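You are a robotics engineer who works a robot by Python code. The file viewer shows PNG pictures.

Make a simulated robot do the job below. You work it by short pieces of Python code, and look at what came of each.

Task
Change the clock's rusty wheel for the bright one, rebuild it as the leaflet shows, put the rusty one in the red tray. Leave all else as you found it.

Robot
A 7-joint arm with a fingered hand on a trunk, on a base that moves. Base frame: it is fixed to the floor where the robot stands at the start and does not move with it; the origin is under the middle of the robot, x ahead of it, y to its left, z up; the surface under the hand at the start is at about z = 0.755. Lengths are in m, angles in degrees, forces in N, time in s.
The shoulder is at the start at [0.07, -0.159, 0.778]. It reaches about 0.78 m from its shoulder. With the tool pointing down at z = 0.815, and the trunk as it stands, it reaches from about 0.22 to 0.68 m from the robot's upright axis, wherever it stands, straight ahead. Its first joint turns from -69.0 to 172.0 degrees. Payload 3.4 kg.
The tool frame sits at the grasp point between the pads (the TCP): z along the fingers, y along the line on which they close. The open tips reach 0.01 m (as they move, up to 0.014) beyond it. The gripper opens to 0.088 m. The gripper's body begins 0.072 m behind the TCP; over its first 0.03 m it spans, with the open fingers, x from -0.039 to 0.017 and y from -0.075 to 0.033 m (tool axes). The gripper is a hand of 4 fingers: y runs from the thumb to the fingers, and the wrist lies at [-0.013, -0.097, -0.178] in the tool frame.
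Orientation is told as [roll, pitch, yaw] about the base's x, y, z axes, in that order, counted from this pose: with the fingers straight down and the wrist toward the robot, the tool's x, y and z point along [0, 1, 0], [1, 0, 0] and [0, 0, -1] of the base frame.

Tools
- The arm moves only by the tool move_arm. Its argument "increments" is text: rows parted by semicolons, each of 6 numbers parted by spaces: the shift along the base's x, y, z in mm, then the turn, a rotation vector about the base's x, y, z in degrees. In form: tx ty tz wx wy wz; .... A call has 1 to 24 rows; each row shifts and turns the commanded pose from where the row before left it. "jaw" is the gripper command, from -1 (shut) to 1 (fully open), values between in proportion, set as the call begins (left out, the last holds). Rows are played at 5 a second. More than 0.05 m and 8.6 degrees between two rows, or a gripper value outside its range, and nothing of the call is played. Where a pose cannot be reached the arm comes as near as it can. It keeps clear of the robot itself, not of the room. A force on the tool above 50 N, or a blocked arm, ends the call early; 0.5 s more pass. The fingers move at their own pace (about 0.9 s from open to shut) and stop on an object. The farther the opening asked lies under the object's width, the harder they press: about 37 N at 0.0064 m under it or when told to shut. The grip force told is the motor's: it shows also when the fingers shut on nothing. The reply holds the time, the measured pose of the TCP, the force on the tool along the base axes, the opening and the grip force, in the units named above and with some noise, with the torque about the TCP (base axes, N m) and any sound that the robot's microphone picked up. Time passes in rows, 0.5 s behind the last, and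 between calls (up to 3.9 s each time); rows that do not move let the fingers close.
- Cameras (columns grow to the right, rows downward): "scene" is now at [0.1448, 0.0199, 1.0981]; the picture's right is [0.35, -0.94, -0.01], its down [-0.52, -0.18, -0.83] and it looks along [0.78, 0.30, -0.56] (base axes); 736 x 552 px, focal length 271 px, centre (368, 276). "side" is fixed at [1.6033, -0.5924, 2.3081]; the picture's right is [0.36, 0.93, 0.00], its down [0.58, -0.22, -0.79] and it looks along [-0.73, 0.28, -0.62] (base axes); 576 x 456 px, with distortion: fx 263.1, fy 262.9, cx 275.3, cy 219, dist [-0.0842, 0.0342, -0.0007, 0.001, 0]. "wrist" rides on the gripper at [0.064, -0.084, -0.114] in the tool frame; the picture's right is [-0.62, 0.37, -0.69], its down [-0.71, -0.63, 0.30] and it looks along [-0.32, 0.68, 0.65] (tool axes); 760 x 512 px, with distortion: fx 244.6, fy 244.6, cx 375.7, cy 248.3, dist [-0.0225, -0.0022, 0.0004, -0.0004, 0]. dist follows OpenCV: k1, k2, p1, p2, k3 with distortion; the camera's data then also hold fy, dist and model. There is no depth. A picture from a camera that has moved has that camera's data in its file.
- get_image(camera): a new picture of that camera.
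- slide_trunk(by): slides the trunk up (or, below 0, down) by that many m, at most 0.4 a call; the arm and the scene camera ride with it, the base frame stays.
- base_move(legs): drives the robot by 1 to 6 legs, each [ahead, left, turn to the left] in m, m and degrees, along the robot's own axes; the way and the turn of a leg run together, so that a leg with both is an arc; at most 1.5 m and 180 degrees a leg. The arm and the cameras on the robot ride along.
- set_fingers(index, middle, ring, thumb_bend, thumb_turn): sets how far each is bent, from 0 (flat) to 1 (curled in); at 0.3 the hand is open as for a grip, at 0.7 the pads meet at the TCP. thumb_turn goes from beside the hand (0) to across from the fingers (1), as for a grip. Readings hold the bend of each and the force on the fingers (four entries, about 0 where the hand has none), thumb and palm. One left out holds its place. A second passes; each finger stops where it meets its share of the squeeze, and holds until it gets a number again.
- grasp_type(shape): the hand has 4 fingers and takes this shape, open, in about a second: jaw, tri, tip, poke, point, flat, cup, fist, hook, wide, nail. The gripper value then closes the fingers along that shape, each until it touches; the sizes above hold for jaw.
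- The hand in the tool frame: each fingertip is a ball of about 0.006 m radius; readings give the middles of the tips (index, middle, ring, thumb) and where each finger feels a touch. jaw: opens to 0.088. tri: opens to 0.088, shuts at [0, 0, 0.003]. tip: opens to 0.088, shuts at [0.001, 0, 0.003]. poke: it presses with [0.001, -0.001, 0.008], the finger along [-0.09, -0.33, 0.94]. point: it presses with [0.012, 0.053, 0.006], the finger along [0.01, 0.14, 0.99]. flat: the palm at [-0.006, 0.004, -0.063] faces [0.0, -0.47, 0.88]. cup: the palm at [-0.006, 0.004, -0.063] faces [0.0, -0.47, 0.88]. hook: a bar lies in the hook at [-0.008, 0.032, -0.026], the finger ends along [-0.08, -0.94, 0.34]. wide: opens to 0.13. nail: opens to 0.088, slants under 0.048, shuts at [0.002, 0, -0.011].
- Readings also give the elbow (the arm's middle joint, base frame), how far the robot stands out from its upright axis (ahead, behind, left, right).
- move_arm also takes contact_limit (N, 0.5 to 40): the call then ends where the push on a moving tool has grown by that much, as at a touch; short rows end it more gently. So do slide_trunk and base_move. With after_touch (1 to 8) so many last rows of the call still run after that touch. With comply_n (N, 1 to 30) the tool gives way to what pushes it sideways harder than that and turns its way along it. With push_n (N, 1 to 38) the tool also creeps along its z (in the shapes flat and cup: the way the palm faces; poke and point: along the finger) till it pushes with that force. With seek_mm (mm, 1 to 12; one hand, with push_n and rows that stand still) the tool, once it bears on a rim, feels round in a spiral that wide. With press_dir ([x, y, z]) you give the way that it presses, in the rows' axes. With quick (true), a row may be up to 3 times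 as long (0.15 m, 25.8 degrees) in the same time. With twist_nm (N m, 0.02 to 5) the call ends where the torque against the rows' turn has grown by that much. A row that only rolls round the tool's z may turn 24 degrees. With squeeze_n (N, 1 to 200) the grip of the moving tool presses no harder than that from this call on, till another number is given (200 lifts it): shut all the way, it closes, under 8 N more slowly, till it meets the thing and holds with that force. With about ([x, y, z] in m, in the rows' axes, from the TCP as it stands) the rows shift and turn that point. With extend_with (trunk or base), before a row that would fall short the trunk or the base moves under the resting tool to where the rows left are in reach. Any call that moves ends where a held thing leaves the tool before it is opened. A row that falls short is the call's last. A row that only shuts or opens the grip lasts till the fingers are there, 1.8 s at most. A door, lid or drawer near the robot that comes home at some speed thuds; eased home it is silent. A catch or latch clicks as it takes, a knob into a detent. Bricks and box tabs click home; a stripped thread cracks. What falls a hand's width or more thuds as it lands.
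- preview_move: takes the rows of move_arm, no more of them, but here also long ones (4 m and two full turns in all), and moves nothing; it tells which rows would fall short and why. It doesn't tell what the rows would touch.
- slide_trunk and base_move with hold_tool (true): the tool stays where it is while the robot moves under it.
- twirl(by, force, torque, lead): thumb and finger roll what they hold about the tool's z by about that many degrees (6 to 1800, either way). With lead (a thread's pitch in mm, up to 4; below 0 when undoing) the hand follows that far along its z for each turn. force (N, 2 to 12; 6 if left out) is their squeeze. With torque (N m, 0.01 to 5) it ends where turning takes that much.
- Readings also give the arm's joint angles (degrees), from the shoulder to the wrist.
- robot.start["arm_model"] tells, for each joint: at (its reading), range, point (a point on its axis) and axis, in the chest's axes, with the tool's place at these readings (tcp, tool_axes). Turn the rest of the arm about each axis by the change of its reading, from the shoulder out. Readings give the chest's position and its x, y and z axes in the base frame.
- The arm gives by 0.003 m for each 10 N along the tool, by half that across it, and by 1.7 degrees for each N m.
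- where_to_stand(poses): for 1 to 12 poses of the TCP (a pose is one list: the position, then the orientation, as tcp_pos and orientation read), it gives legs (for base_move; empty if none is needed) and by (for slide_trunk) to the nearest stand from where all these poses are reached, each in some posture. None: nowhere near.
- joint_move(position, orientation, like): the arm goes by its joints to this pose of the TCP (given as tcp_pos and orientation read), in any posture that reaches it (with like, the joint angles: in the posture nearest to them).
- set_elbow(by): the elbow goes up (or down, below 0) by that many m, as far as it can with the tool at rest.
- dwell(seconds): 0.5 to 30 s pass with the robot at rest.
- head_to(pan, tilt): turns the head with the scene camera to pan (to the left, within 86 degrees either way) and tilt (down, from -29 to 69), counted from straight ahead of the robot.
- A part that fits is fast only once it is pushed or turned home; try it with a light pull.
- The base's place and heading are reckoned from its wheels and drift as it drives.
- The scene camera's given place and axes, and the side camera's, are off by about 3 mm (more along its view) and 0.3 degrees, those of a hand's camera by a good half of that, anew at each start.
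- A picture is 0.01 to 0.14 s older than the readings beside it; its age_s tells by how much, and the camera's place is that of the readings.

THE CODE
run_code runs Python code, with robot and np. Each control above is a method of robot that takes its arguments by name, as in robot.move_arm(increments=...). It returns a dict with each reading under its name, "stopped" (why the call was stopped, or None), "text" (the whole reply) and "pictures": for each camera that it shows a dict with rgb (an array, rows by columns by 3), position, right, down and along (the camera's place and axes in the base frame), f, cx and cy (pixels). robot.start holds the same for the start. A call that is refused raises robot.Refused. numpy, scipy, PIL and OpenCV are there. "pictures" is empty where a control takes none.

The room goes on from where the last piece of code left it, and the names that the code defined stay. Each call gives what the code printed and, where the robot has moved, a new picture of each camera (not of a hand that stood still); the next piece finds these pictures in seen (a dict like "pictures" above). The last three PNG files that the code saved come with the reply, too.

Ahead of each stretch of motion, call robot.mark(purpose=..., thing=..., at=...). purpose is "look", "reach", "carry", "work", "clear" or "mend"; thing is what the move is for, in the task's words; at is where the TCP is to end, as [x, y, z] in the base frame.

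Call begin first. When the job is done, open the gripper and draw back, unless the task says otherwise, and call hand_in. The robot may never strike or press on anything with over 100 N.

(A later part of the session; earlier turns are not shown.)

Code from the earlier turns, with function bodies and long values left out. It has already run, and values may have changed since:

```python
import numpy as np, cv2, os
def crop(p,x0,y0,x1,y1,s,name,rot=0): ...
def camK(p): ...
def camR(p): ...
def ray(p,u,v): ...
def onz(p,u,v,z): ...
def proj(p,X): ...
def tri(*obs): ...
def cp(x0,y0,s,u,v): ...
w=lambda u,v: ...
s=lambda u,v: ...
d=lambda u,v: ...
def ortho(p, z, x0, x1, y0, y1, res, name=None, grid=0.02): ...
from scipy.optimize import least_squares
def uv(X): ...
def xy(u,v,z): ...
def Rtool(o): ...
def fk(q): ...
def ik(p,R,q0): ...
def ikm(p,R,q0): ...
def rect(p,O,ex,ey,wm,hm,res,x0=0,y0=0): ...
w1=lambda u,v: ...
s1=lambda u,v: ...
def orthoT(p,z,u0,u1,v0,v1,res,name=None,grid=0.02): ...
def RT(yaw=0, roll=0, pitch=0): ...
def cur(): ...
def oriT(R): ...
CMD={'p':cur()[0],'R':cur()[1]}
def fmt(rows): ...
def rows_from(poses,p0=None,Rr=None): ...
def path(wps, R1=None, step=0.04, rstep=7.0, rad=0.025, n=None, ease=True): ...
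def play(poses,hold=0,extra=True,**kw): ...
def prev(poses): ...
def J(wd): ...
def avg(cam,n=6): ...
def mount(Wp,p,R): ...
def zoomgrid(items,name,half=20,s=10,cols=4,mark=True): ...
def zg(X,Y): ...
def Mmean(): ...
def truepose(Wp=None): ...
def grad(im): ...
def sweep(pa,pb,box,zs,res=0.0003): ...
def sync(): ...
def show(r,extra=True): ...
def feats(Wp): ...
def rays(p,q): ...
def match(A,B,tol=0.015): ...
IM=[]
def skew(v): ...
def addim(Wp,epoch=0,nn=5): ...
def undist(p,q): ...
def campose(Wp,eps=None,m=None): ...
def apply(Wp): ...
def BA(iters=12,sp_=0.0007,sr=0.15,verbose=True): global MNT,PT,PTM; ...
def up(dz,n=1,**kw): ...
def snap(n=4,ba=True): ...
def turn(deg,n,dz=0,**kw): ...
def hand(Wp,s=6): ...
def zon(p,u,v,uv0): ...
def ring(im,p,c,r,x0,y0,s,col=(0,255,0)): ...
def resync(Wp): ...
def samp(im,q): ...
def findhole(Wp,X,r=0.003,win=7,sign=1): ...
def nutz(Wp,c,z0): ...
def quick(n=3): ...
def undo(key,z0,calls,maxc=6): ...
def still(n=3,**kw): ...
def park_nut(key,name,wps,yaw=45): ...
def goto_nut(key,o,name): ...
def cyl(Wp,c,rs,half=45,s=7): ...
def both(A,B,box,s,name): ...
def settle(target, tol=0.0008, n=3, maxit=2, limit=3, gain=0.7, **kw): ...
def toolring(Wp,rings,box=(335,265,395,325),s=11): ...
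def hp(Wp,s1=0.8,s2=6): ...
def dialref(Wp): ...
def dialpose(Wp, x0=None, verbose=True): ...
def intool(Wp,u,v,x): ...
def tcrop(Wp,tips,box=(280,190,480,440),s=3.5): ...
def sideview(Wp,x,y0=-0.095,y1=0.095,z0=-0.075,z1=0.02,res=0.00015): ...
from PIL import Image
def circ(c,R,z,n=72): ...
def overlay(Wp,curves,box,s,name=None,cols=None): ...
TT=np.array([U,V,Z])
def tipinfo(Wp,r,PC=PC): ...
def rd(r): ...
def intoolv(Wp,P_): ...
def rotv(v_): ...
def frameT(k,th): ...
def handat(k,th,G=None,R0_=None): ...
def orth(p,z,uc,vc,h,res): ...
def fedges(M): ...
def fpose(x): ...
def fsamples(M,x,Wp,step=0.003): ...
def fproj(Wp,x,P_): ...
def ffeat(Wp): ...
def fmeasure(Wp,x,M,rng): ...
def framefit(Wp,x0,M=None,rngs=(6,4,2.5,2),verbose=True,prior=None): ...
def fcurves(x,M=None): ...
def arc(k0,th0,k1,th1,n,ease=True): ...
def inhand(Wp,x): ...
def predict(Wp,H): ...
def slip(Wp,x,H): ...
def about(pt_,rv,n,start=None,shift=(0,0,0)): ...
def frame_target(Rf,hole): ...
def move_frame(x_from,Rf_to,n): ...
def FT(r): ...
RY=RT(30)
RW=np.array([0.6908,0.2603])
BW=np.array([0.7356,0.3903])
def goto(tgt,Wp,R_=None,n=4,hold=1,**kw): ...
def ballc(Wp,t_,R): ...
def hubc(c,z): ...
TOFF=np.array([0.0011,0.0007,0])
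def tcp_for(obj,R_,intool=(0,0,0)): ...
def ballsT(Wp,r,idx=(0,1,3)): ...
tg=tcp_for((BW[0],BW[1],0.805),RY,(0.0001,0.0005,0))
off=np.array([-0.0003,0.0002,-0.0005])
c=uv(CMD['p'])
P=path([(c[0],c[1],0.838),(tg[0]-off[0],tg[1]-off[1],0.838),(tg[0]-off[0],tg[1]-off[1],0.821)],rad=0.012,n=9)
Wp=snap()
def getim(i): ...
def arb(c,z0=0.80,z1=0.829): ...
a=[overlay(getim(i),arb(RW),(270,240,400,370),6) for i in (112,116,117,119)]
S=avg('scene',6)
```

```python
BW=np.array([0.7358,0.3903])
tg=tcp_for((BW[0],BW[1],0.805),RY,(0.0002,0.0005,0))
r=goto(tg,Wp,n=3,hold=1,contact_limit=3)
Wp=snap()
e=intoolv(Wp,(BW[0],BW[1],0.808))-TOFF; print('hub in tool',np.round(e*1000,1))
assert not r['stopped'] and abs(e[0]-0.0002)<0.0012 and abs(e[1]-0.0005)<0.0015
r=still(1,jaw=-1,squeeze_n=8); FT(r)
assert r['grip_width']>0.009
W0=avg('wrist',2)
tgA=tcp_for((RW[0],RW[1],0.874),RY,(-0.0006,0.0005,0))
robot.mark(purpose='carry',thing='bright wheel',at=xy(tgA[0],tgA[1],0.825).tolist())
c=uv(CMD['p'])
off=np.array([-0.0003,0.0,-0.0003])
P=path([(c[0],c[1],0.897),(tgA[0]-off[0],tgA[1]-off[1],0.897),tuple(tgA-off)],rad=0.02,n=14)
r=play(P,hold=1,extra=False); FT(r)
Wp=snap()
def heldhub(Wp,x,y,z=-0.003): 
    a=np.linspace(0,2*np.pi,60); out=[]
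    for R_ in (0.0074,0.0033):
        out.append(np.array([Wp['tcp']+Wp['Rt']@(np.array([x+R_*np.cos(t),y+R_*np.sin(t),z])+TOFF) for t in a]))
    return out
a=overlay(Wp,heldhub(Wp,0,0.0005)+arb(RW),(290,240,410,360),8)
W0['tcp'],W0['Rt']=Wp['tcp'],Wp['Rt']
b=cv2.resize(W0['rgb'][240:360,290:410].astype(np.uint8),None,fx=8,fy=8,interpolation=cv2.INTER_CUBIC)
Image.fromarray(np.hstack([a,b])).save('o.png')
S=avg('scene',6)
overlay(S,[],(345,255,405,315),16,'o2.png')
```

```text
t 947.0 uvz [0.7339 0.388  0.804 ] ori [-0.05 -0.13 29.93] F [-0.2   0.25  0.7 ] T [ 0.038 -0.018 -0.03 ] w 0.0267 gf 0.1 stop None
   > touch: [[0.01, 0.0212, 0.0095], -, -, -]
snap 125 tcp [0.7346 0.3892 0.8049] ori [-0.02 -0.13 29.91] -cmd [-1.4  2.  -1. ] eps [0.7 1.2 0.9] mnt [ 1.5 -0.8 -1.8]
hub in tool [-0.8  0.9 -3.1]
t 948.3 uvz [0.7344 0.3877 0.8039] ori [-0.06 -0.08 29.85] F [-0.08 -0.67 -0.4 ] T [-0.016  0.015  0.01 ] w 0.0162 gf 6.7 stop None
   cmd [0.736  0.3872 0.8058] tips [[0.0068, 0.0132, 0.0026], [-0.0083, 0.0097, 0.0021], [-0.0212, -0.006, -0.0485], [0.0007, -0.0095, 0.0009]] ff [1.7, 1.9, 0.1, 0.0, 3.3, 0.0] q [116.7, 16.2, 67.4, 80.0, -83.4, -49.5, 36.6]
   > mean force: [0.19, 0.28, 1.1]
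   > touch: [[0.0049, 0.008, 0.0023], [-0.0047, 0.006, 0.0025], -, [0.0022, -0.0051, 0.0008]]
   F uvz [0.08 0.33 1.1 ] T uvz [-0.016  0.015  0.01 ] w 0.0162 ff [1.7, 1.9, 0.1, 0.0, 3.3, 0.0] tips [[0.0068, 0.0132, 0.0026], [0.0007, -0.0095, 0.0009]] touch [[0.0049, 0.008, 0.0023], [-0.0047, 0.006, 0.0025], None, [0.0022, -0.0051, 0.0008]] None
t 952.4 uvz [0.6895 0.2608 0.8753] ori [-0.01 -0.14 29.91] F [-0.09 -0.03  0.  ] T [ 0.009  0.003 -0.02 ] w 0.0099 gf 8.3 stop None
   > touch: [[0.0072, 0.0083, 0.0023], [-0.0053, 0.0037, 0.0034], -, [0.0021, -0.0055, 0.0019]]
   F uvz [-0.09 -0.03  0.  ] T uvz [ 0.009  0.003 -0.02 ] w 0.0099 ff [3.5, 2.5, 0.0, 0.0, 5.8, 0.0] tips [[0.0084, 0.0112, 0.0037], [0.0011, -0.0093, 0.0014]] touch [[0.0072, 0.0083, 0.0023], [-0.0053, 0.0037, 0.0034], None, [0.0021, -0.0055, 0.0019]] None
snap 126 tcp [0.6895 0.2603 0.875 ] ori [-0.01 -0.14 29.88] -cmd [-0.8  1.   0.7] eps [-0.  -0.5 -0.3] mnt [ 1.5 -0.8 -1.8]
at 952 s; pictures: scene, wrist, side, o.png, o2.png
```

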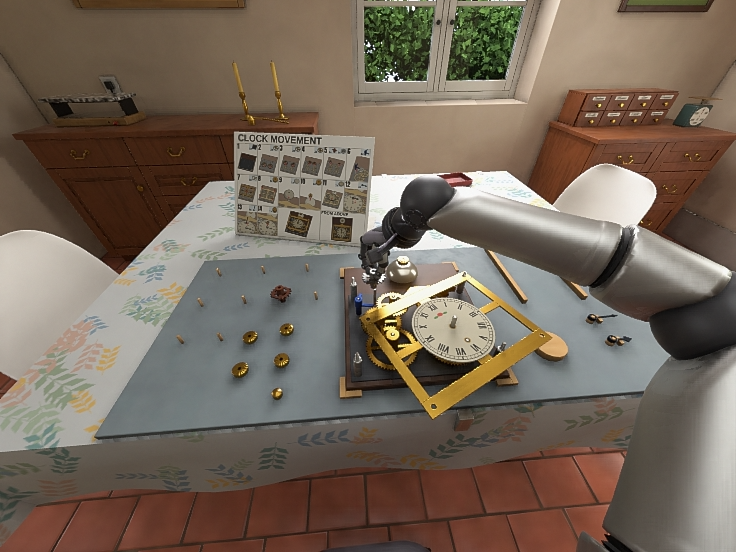

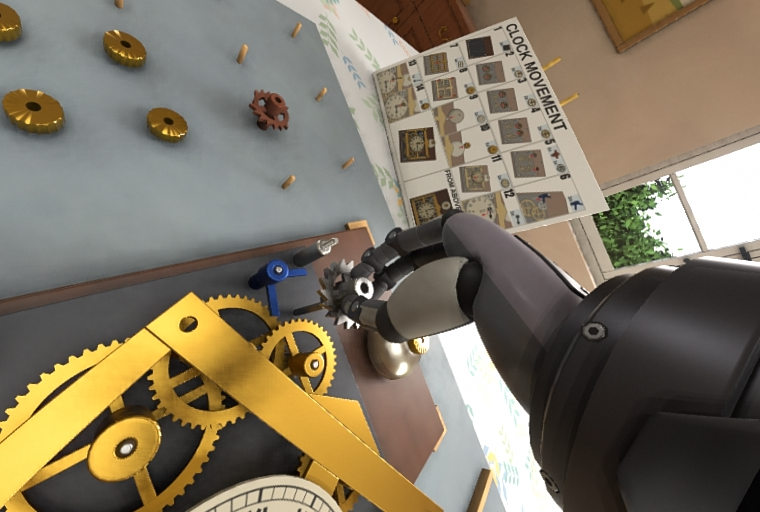

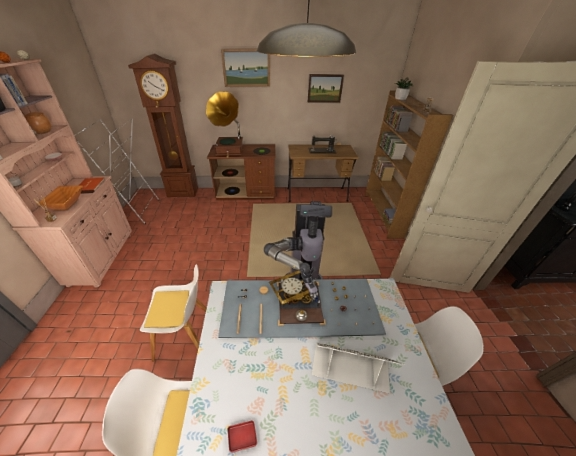

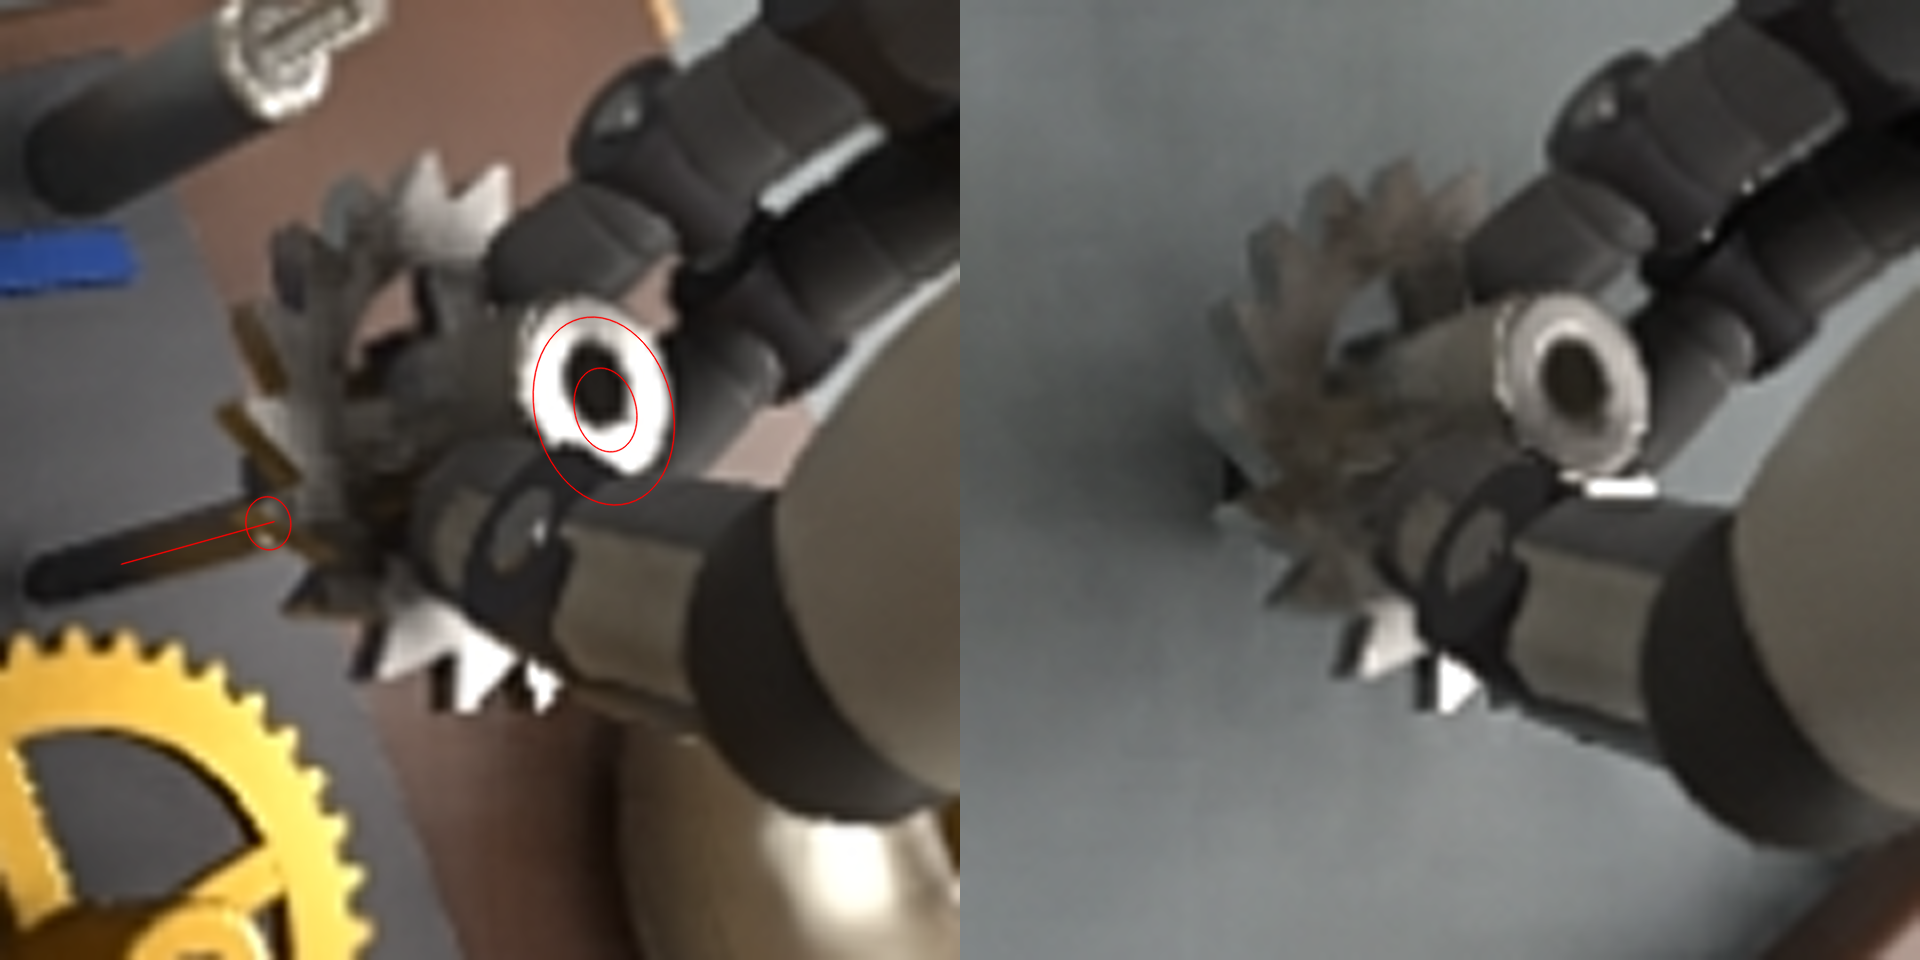

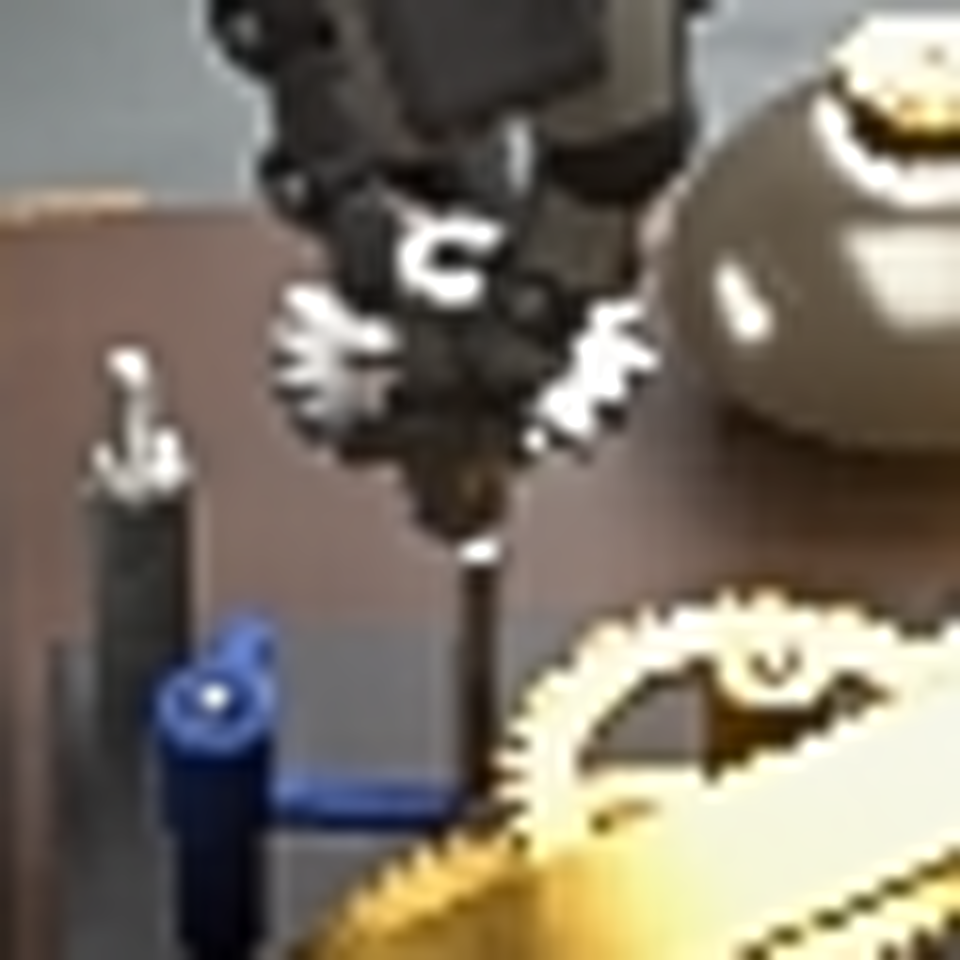

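```python
def ray_plane(W_,px,z):
    f=lambda y: np.array(proj(W_,xy(y[0],y[1],z))).ravel()-np.array(px)
    return least_squares(f,uv(W_['tcp'])[:2],diff_step=1e-4).x
def pp(p,box,s): return (np.array(p,float)+0.5)/s-0.5+np.array(box[:2])
W124=getim(124); W123=getim(123)
# calibrate tooth tip circle from the upright wheel
t124=[(362,225),(436,240),(502,280),(552,345),(584,425),(597,505),(586,590),(262,712),(205,638),(165,546),(160,442),(180,346),(228,283),(290,240)]
t123=[(375,115),(440,115),(500,148),(545,202),(583,292),(573,595),(528,685),(470,750),(398,778),(325,760),(260,692),(220,595),(205,468),(212,345),(252,232),(305,158)]
def circ_res(W_,pts,c,n_,R_):
    n_=np.array(n_)/np.linalg.norm(n_); a=np.cross(n_,[1,0,0]);a/=np.linalg.norm(a);b=np.cross(n_,a)
    t=np.linspace(0,2*np.pi,1440); X=(np.array(c)+R_*(np.cos(t)[:,None]*a+np.sin(t)[:,None]*b))@TT
    q=np.array(proj(W_,X)).reshape(-1,2); cc=q.mean(0); out=[]
    for p in pts:
        d=np.linalg.norm(q-p,axis=1); i=d.argmin(); tg_=q[(i+1)%1439]-q[i-1]; nn=np.array([tg_[1],-tg_[0]]); nn/=np.linalg.norm(nn)+1e-12
        out.append((p-q[i])@nn)
    return np.array(out)
A=[pp(p,(290,240),8) for p in t124];B=[pp(p,(340,350),8) for p in t123]
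o=least_squares(lambda y: np.r_[circ_res(W124,A,y[:3]/1e3,(0,0,1),y[3]/1e3),circ_res(W123,B,y[:3]/1e3,(0,0,1),y[3]/1e3)],[735.8,390.3,793.5,24],diff_step=1e-4,loss='soft_l1',f_scale=0.3)
print(o.x,np.round(o.fun,2))
print('hub top 124',ray_plane(W124,pp((494,455),(290,240),8),0.808),'123',ray_plane(W123,pp((548,447),(340,350),8),0.808))
zt=uv(Wp['tcp'])[2]
for dz in (0.002,0.003,0.004): print('held hub top',dz,ray_plane(Wp,pp((596,385),(290,240),8),zt+dz))
crop_=overlay(Wp,[],(310,250,390,340),12,'o.png')
```

```text
[736.5523 390.0925 793.3792  23.7046] [ 0.1  -0.12 -0.53 -0.3  -0.05 -0.11  0.21  0.01  0.42 -0.06  0.17 -0.46  0.15  0.2   0.15  0.48  0.36  0.07 -0.18 -0.21  0.11 -0.02  0.01 -0.04
 -0.04 -0.03  0.13 -0.53 -0.39 -0.19]
hub top 124 [0.7359 0.3902] 123 [0.7354 0.3905]
held hub top 0.002 [0.6909 0.2638]
held hub top 0.003 [0.69   0.2639]
held hub top 0.004 [0.689 0.264]
at 952 s; pictures: o.png
```

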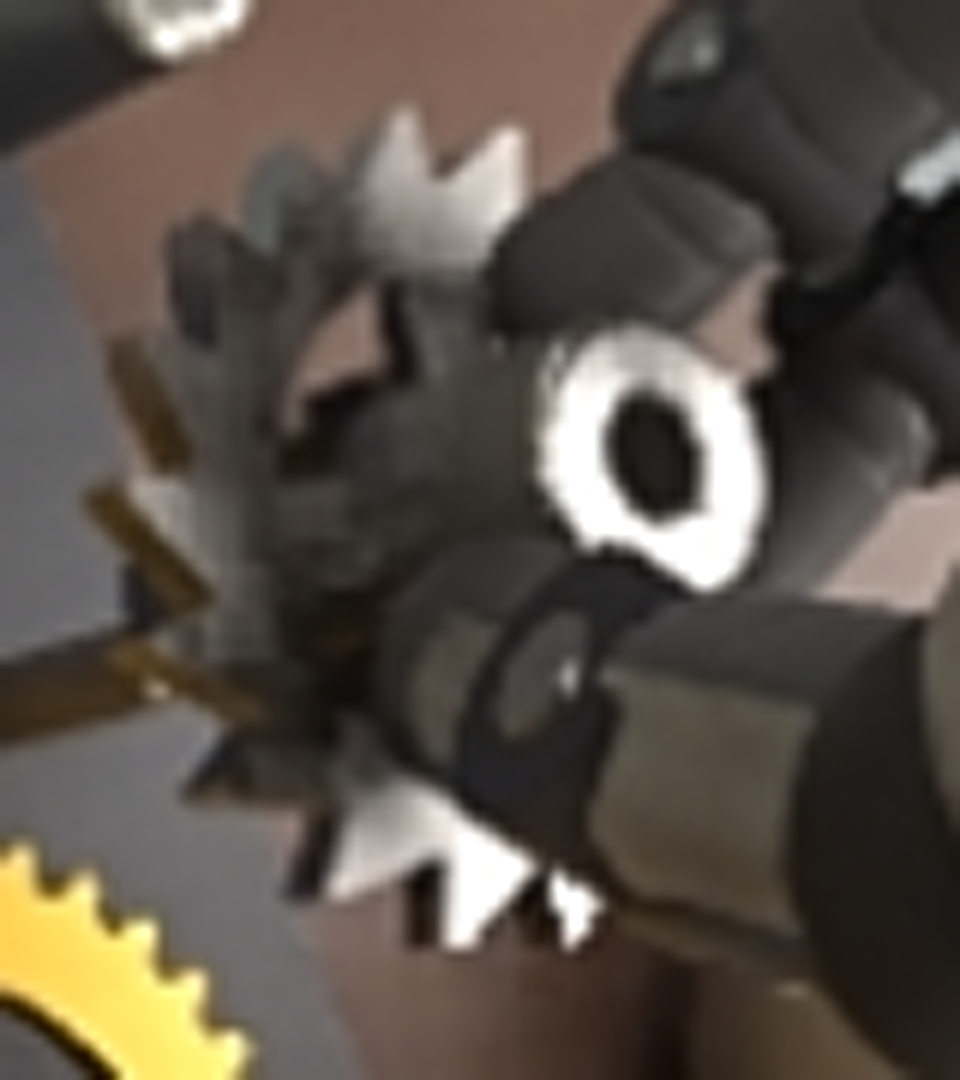

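```python
def wheelfit(W_,hubpx,tips,z0,sz=0.7):
    def res(y):
        c=y[:3]/1e3; n_=np.array([y[3]/100,y[4]/100,1.0]); n_/=np.linalg.norm(n_)
        return np.r_[2*(np.array(proj(W_,xy(*c))).ravel()-hubpx),circ_res(W_,tips,c-n_*0.0146,n_,0.0237),(y[2]-z0*1e3)/sz*0.3]
    t=uv(W_['tcp'])
    o=least_squares(res,[t[0]*1e3,t[1]*1e3,z0*1e3,0.1,0.1],x_scale=1,diff_step=None,loss='soft_l1',f_scale=0.3,jac=lambda y: np.array([(res(y+d)-res(y-d))/0.2 for d in np.eye(5)*0.1]).T)
    y=o.x;n_=np.array([y[3]/100,y[4]/100,1.0]); n_/=np.linalg.norm(n_)
    print('top',np.round(y[:3],1),'tilt %',np.round(y[3:],1),'bottom',np.round(y[:3]-n_*41,1),np.round(o.fun,2))
    return y[:3]/1e3,n_
tp=[pp(p,(310,250),12) for p in [(515,130),(405,108),(295,145),(205,218),(140,335),(125,478),(150,632),(228,790),(330,895),(455,948),(575,945)]]
c_,n_=wheelfit(Wp,pp((655,455),(310,250),12),tp,zt+0.003)
bot=c_-n_*0.041
overlay(Wp,[circ(bot,0.0065,bot[2]),circ(bot,0.0075,bot[2])]+arb(RW),(310,250,390,340),12,'o.png')
```

```text
top [691.6 263.8 876.7] tilt % [-1.8  3.3] bottom [692.4 262.4 835.7] [ 0.68 -0.04  0.01 -0.4   0.19  0.04 -0.22  0.29  0.39  0.27 -0.1  -0.08 -0.09 -0.56]
at 952 s; pictures: o.png
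```

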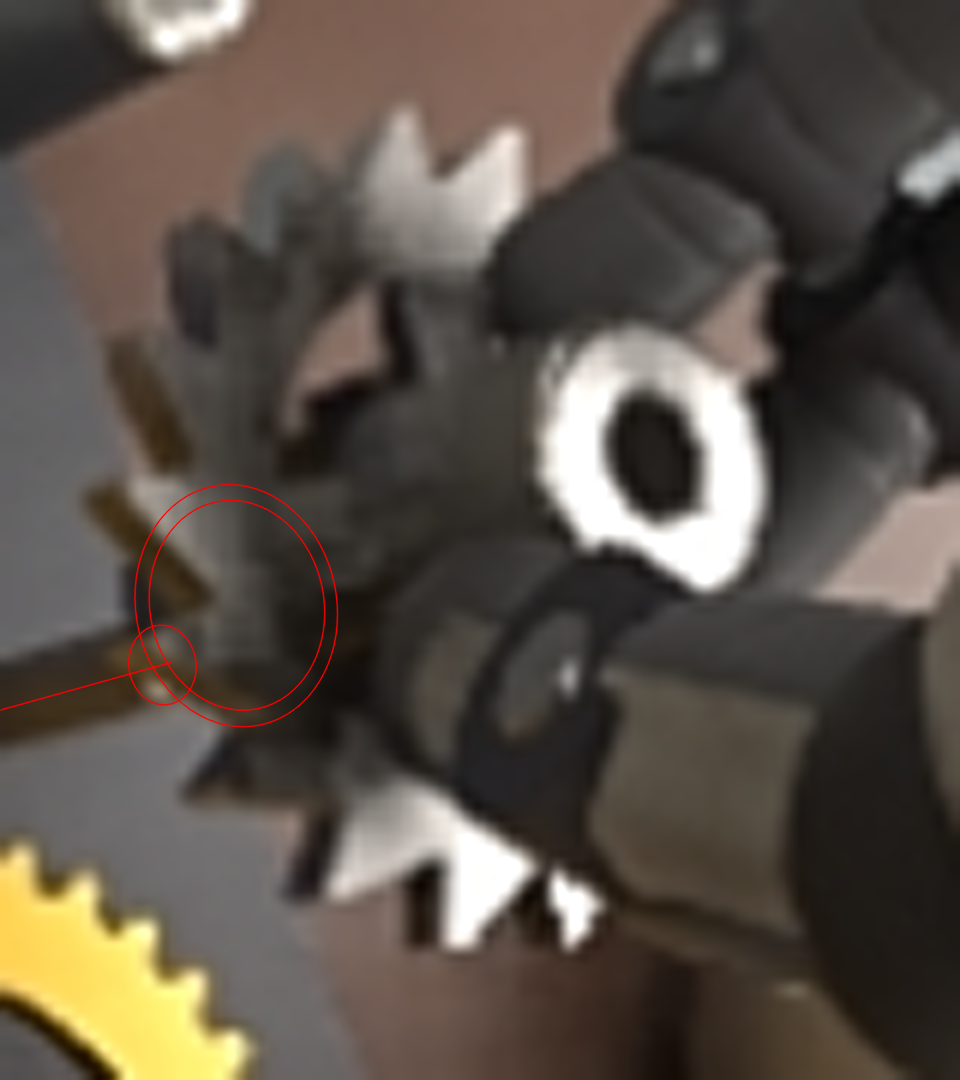

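```python
c=uv(CMD['p'])
q=c+np.array([-0.0001,-0.0028,0])
P=[(xy(q[0],q[1],c[2]-0.001),CMD['R']),(xy(q[0],q[1],c[2]-0.002),CMD['R'])]+[(xy(q[0],q[1],z),CMD['R']) for z in (0.870,0.867,0.864,0.861,0.857,0.852)]
r=play(P,hold=0,contact_limit=2.0,extra=False); FT(r)
Wp=snap()
overlay(Wp,arb(RW),(300,245,400,345),10,'o.png')
S=avg('scene',6)
overlay(S,[],(345,262,405,322),16,'o2.png')
```

```text
t 954.6 uvz [0.6913 0.2583 0.8518] ori [-0.12 -0.08 29.94] F [-0.19 -0.07 -0.6 ] T [0.003 0.022 0.   ] w 0.0095 gf 8.0 stop None
   > touch: [[0.0062, 0.008, 0.0035], [-0.0054, 0.0036, 0.0034], -, [0.0015, -0.0066, 0.0023]]
   F uvz [-0.19 -0.07 -0.6 ] T uvz [0.003 0.022 0.   ] w 0.0095 ff [4.3, 3.4, 0.1, 0.1, 6.2, 0.0] tips [[0.0065, 0.0111, 0.0032], [0.0011, -0.0093, 0.0014]] touch [[0.0062, 0.008, 0.0035], [-0.0054, 0.0036, 0.0034], None, [0.0015, -0.0066, 0.0023]] None
snap 127 tcp [0.6907 0.2579 0.8521] ori [-0.05 -0.12 29.9 ] -cmd [0.5 1.4 0.1] eps [-0.6 -0.4  0.3] mnt [ 1.5 -0.8 -1.8]
at 955 s; pictures: scene, wrist, side, o.png, o2.png
```

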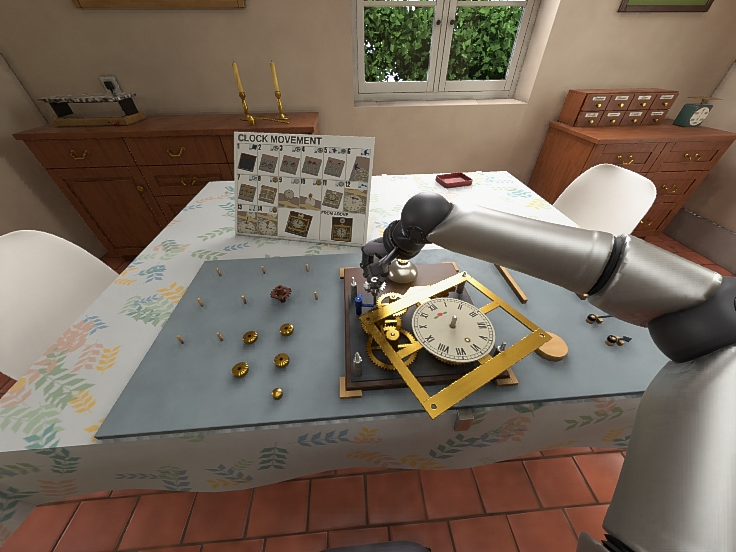

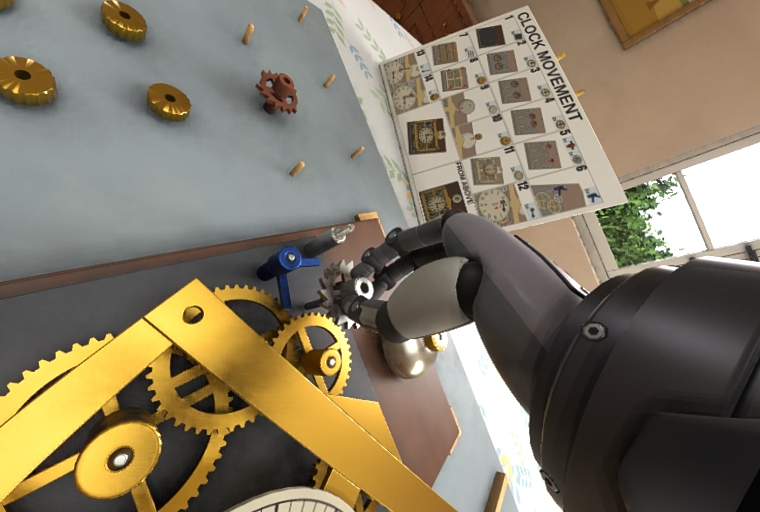

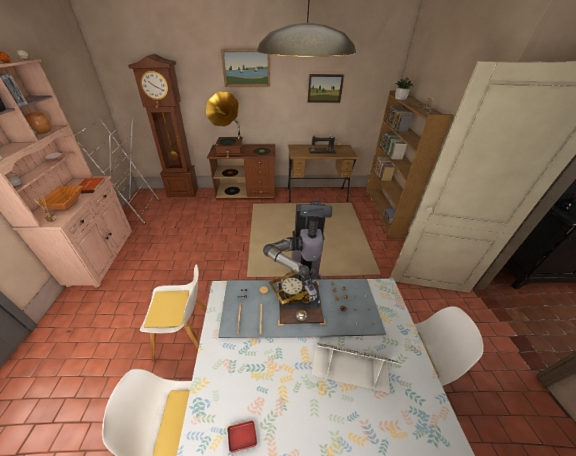

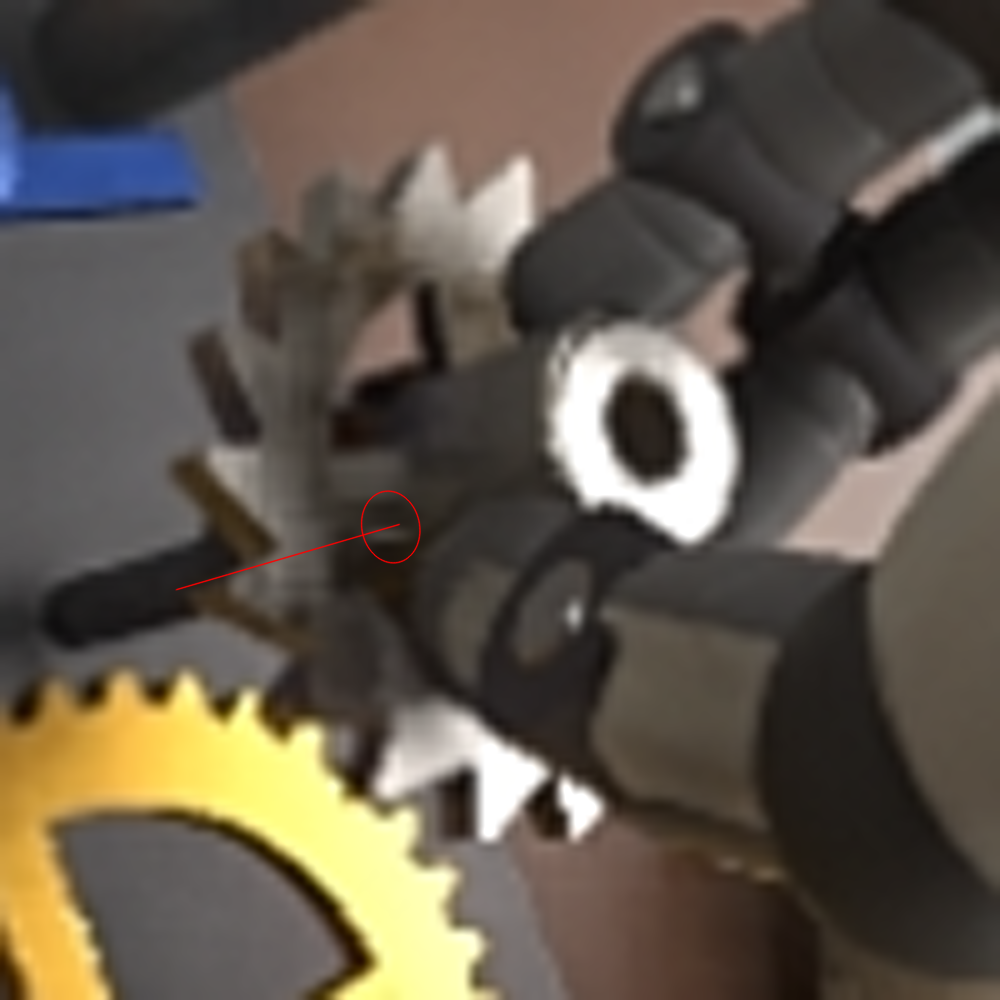

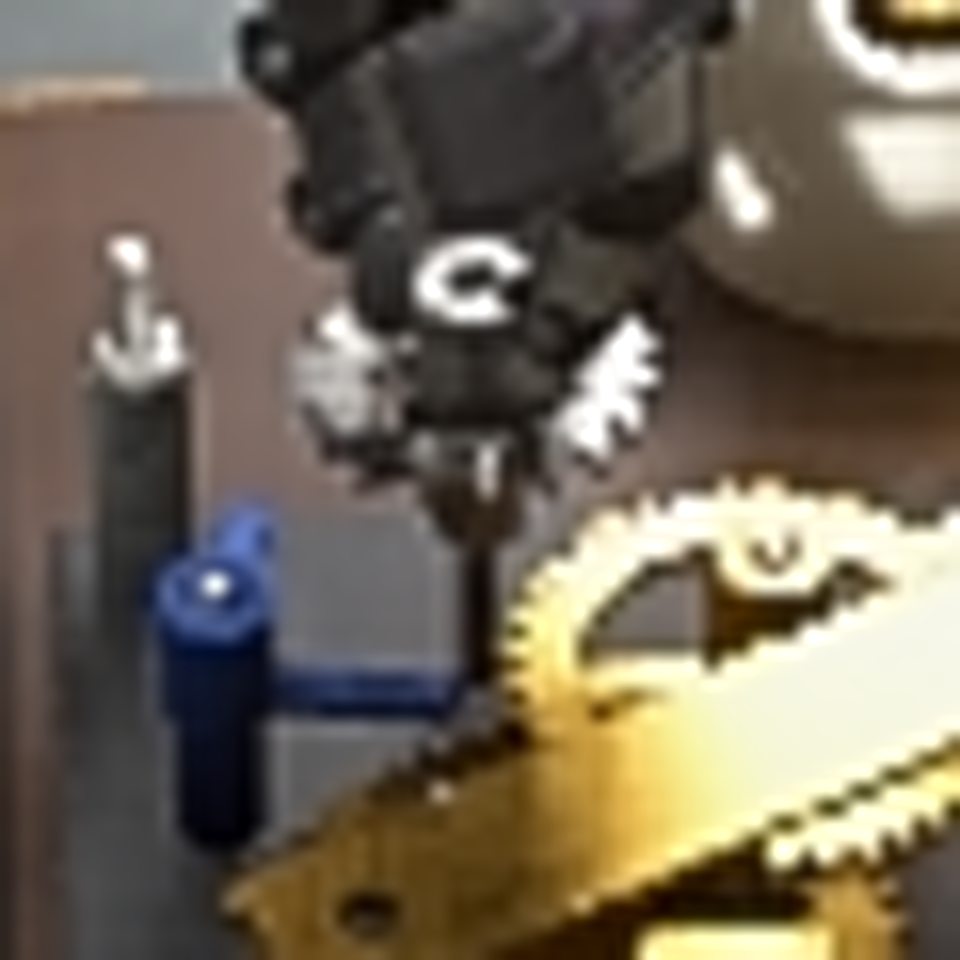

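```python
q=uv(CMD['p'])+np.array([0,0.0003,0])
P=[(xy(q[0],q[1],z),CMD['R']) for z in (0.847,0.842,0.838,0.835,0.8325,0.8305,0.829,0.8275,0.826,0.8248,0.8238)]
r=play(P,hold=0,contact_limit=2.0,extra=False); FT(r)
Wp=snap()
overlay(Wp,arb(RW)+hubc(RW,0.8275),(290,240,410,360),9,'o.png')
```

```text
t 956.6 uvz [0.6909 0.2579 0.8329] ori [-0.   -0.06 29.84] F [-0.36 -0.77 -0.7 ] T [ 0.019  0.007 -0.02 ] w 0.0093 gf 7.6 stop stopped in row 7: the force on the tool changed by as much as was asked; the commanded pose now lies on the row's line, as far along as the tool got
   > touch: [[0.004, 0.007, 0.0033], [-0.004, 0.0053, 0.0045], -, [0.0005, -0.0061, 0.0021]]
   > stopped in row 7: the force on the tool changed by as much as was asked; the commanded pose now lies on the row's line, as far along as the tool got
   F uvz [-0.36 -0.77 -0.7 ] T uvz [ 0.019  0.007 -0.02 ] w 0.0093 ff [4.5, 4.6, 0.1, 0.0, 6.4, 0.1] tips [[0.0065, 0.0111, 0.0032], [0.0001, -0.0103, 0.0018]] touch [[0.004, 0.007, 0.0033], [-0.004, 0.0053, 0.0045], None, [0.0005, -0.0061, 0.0021]] stopped in row 7: the force on the tool changed by as much as was asked; the commanded pose now lies on the row's line, as far along as the tool got
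snap 128 tcp [0.6904 0.2581 0.8317] ori [-0.05 -0.13 29.9 ] -cmd [-0.5  0.2 -1.2] eps [-0.5  0.2 -1.2] mnt [ 1.5 -0.8 -1.8]
at 957 s; pictures: scene, wrist, side, o.png
```

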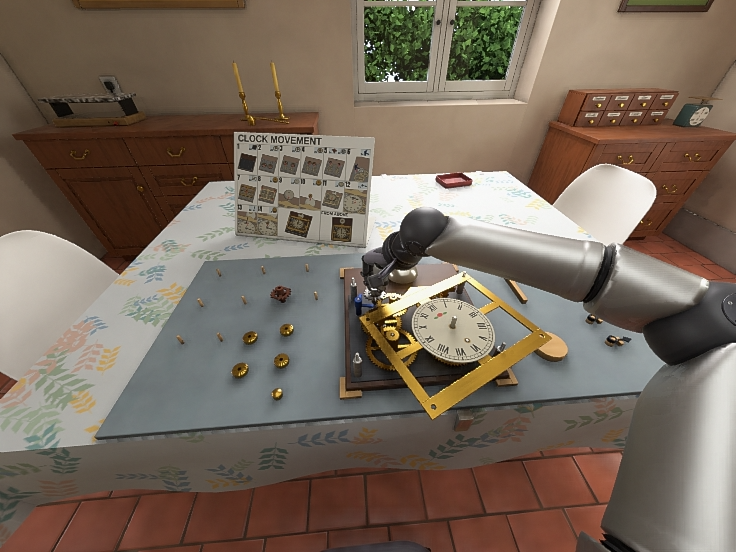

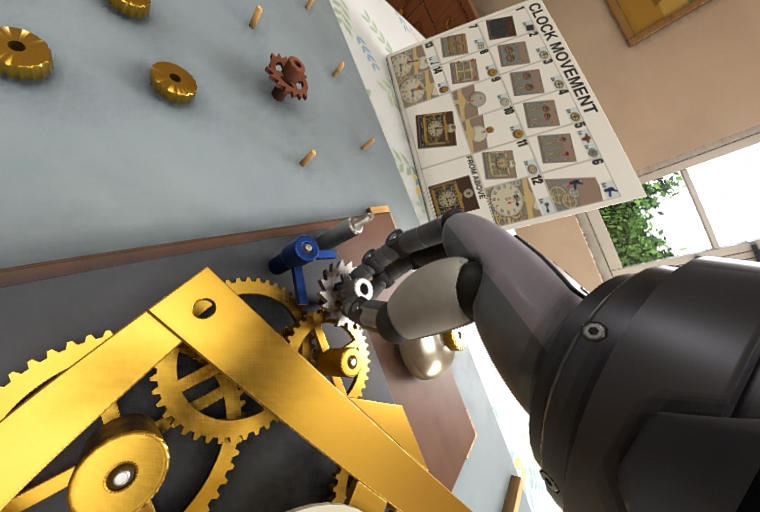

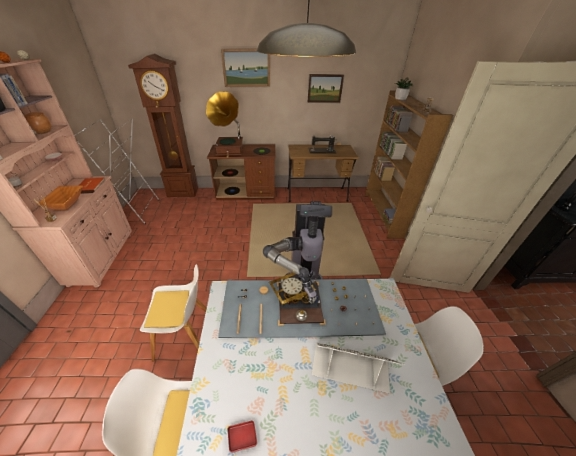

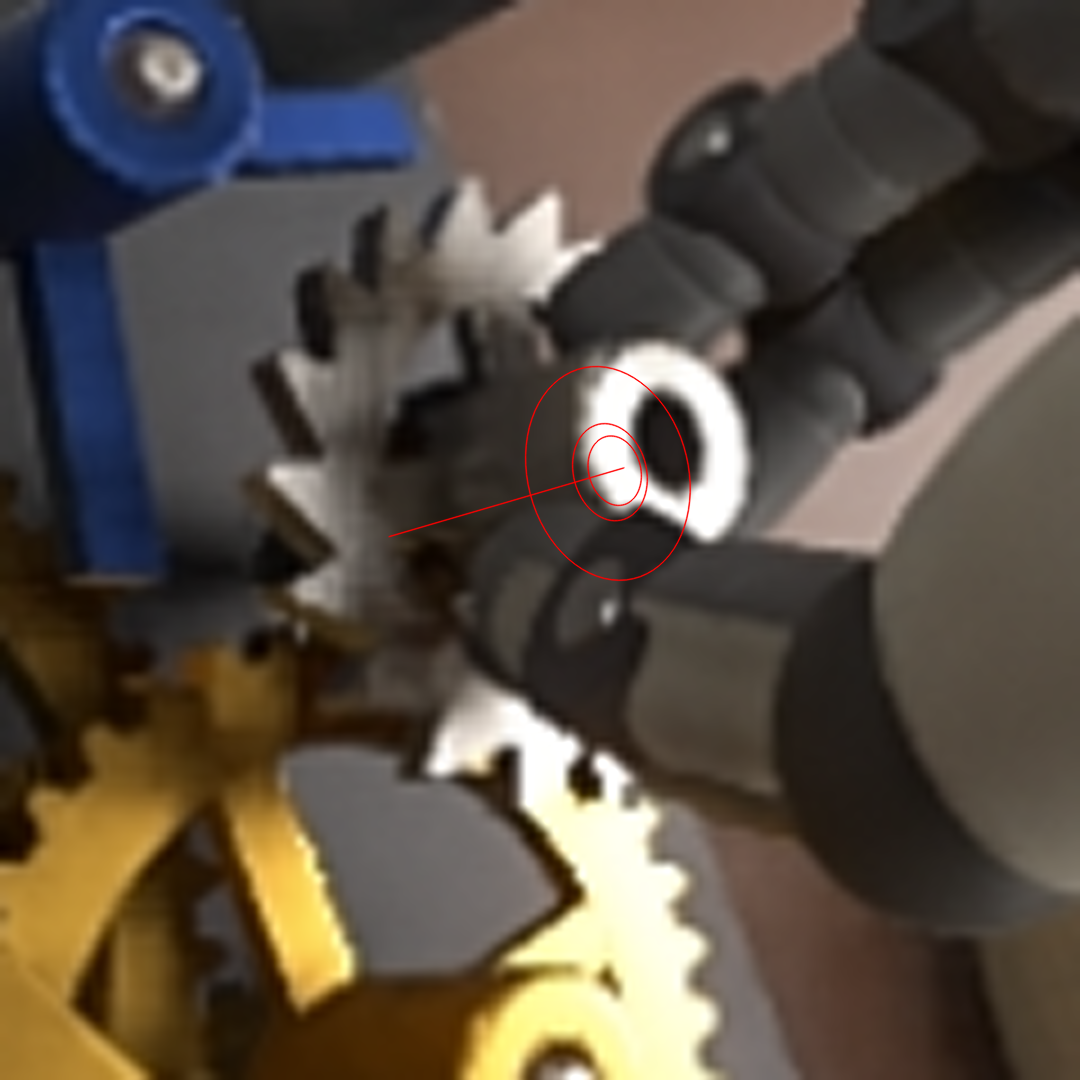

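```python
robot.mark(purpose='work',thing='bright wheel',at=xy(0.6904,0.2581,0.8255).tolist())
P=about((RW[0],RW[1],0.83),(0,0,-16),8)
r=play(P,hold=2,push_n=1.5,extra=False); FT(r); sync()
Wp=snap()
overlay(Wp,arb(RW)+hubc(RW,0.8275),(290,240,410,360),9,'o.png')
```

```text
t 958.9 uvz [0.6893 0.2586 0.8272] ori [ 0.29  0.03 14.33] F [-0.05 -1.93 -0.5 ] T [-0.025 -0.02   0.05 ] w 0.0094 gf 7.9 stop None
   > mean force: [0.11, -1.17, -0.28]
   > touch: [[0.0048, 0.0061, 0.0035], [-0.0053, 0.0045, 0.0038], -, [0.0005, -0.0056, 0.0014]]
   F uvz [ 0.5  -1.06 -0.28] T uvz [-0.025 -0.02   0.05 ] w 0.0094 ff [4.5, 3.6, 0.1, 0.0, 6.6, 0.0] tips [[0.0053, 0.0119, 0.0022], [0.0001, -0.0103, 0.0018]] touch [[0.0048, 0.0061, 0.0035], [-0.0053, 0.0045, 0.0038], None, [0.0005, -0.0056, 0.0014]] None
snap 129 tcp [0.6889 0.2581 0.8282] ori [ 0.18  0.03 14.21] -cmd [-0.4 -0.5  1. ] eps [-0.4 -0.5  1. ] mnt [ 1.5 -0.8 -1.8]
at 959 s; pictures: scene, wrist, side, o.png
```

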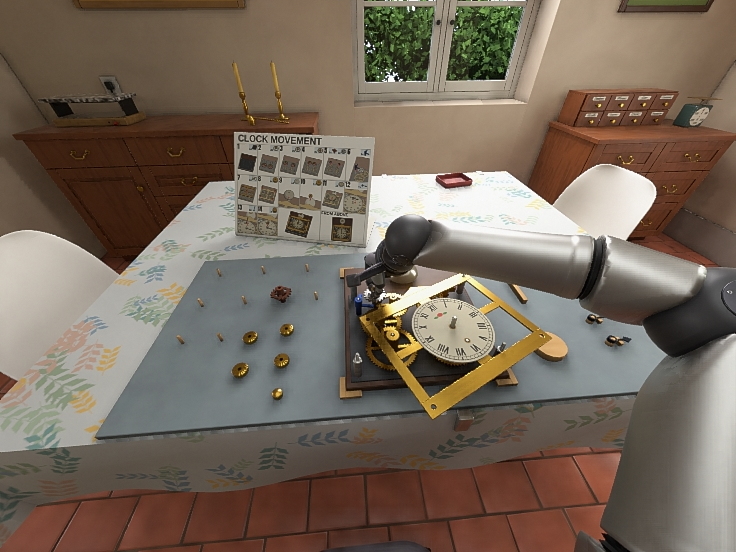

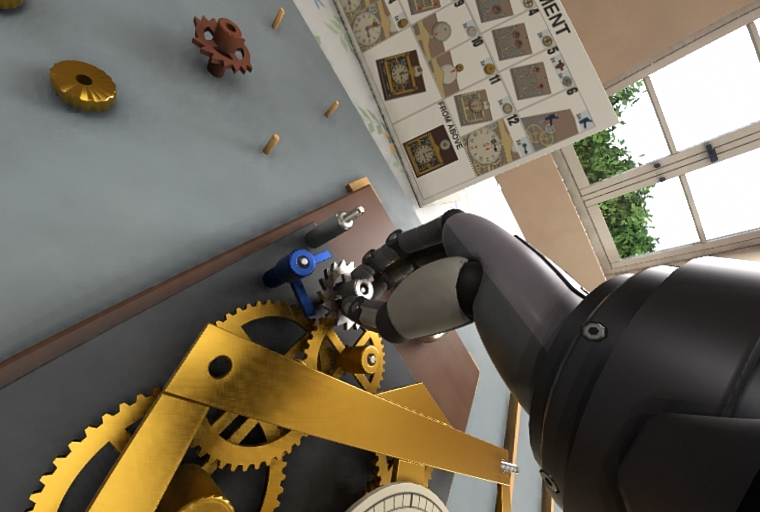

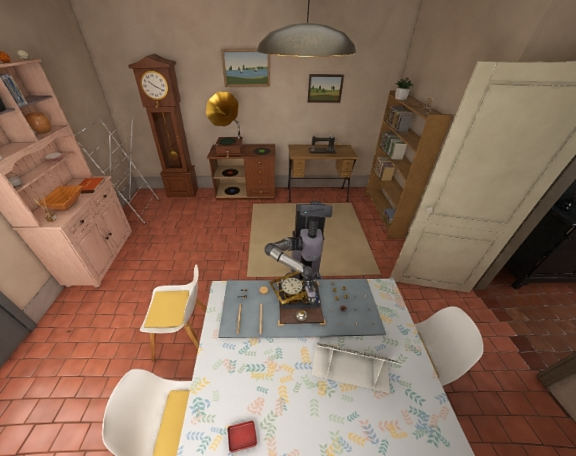

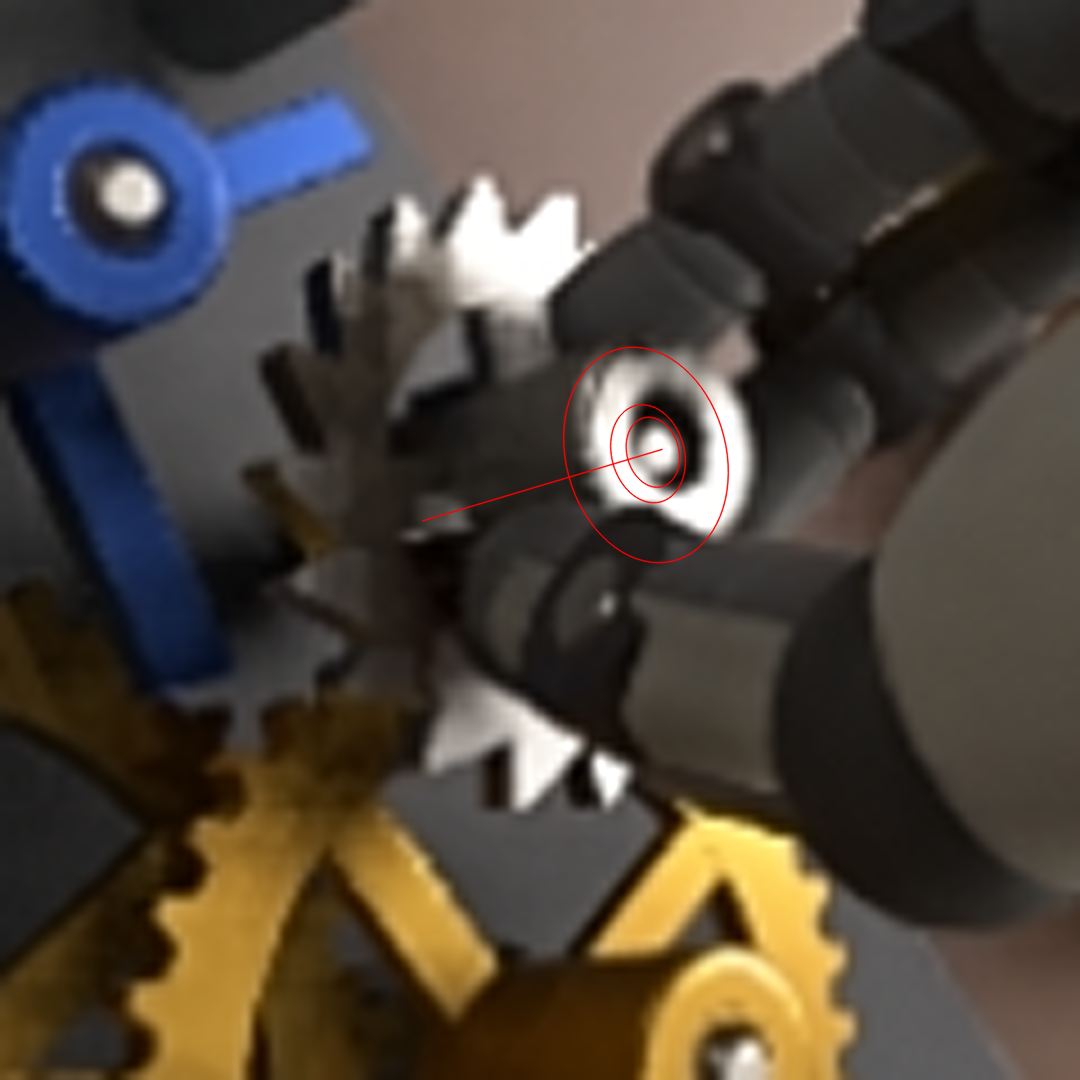

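```python
q=uv(CMD['p'])+np.array([0.0003,-0.0003,0])
P=[(xy(q[0],q[1],z),CMD['R']) for z in (0.8262,0.8252,0.8243,0.8235,0.8228)]
r=play(P,hold=1,contact_limit=3.0,extra=False); FT(r)
Wp=snap()
overlay(Wp,arb(RW)+hubc(RW,0.8275),(290,240,410,360),9,'o.png')
```

```text
t 960.3 uvz [0.6892 0.2579 0.824 ] ori [ 0.25 -0.04 14.27] F [ 0.75 -2.07  3.6 ] T [0. 0. 0.] w 0.0094 gf 7.6 stop None
   > touch: [[0.0043, 0.0074, 0.0031], [-0.0055, 0.004, 0.004], -, [0.001, -0.0055, 0.0025]]
   F uvz [ 0.75 -2.07  3.6 ] T uvz [0. 0. 0.] w 0.0094 ff [4.7, 3.8, 0.1, 0.0, 6.6, 0.0] tips [[0.0053, 0.0119, 0.0022], [0.0001, -0.0103, 0.0018]] touch [[0.0043, 0.0074, 0.0031], [-0.0055, 0.004, 0.004], None, [0.001, -0.0055, 0.0025]] None
snap 130 tcp [0.6893 0.2582 0.8241] ori [ 0.18 -0.05 14.25] -cmd [-0.4 -0.1  1.3] eps [0.1 0.3 0.1] mnt [ 1.5 -0.8 -1.8]
at 960 s; pictures: scene, wrist, side, o.png
```

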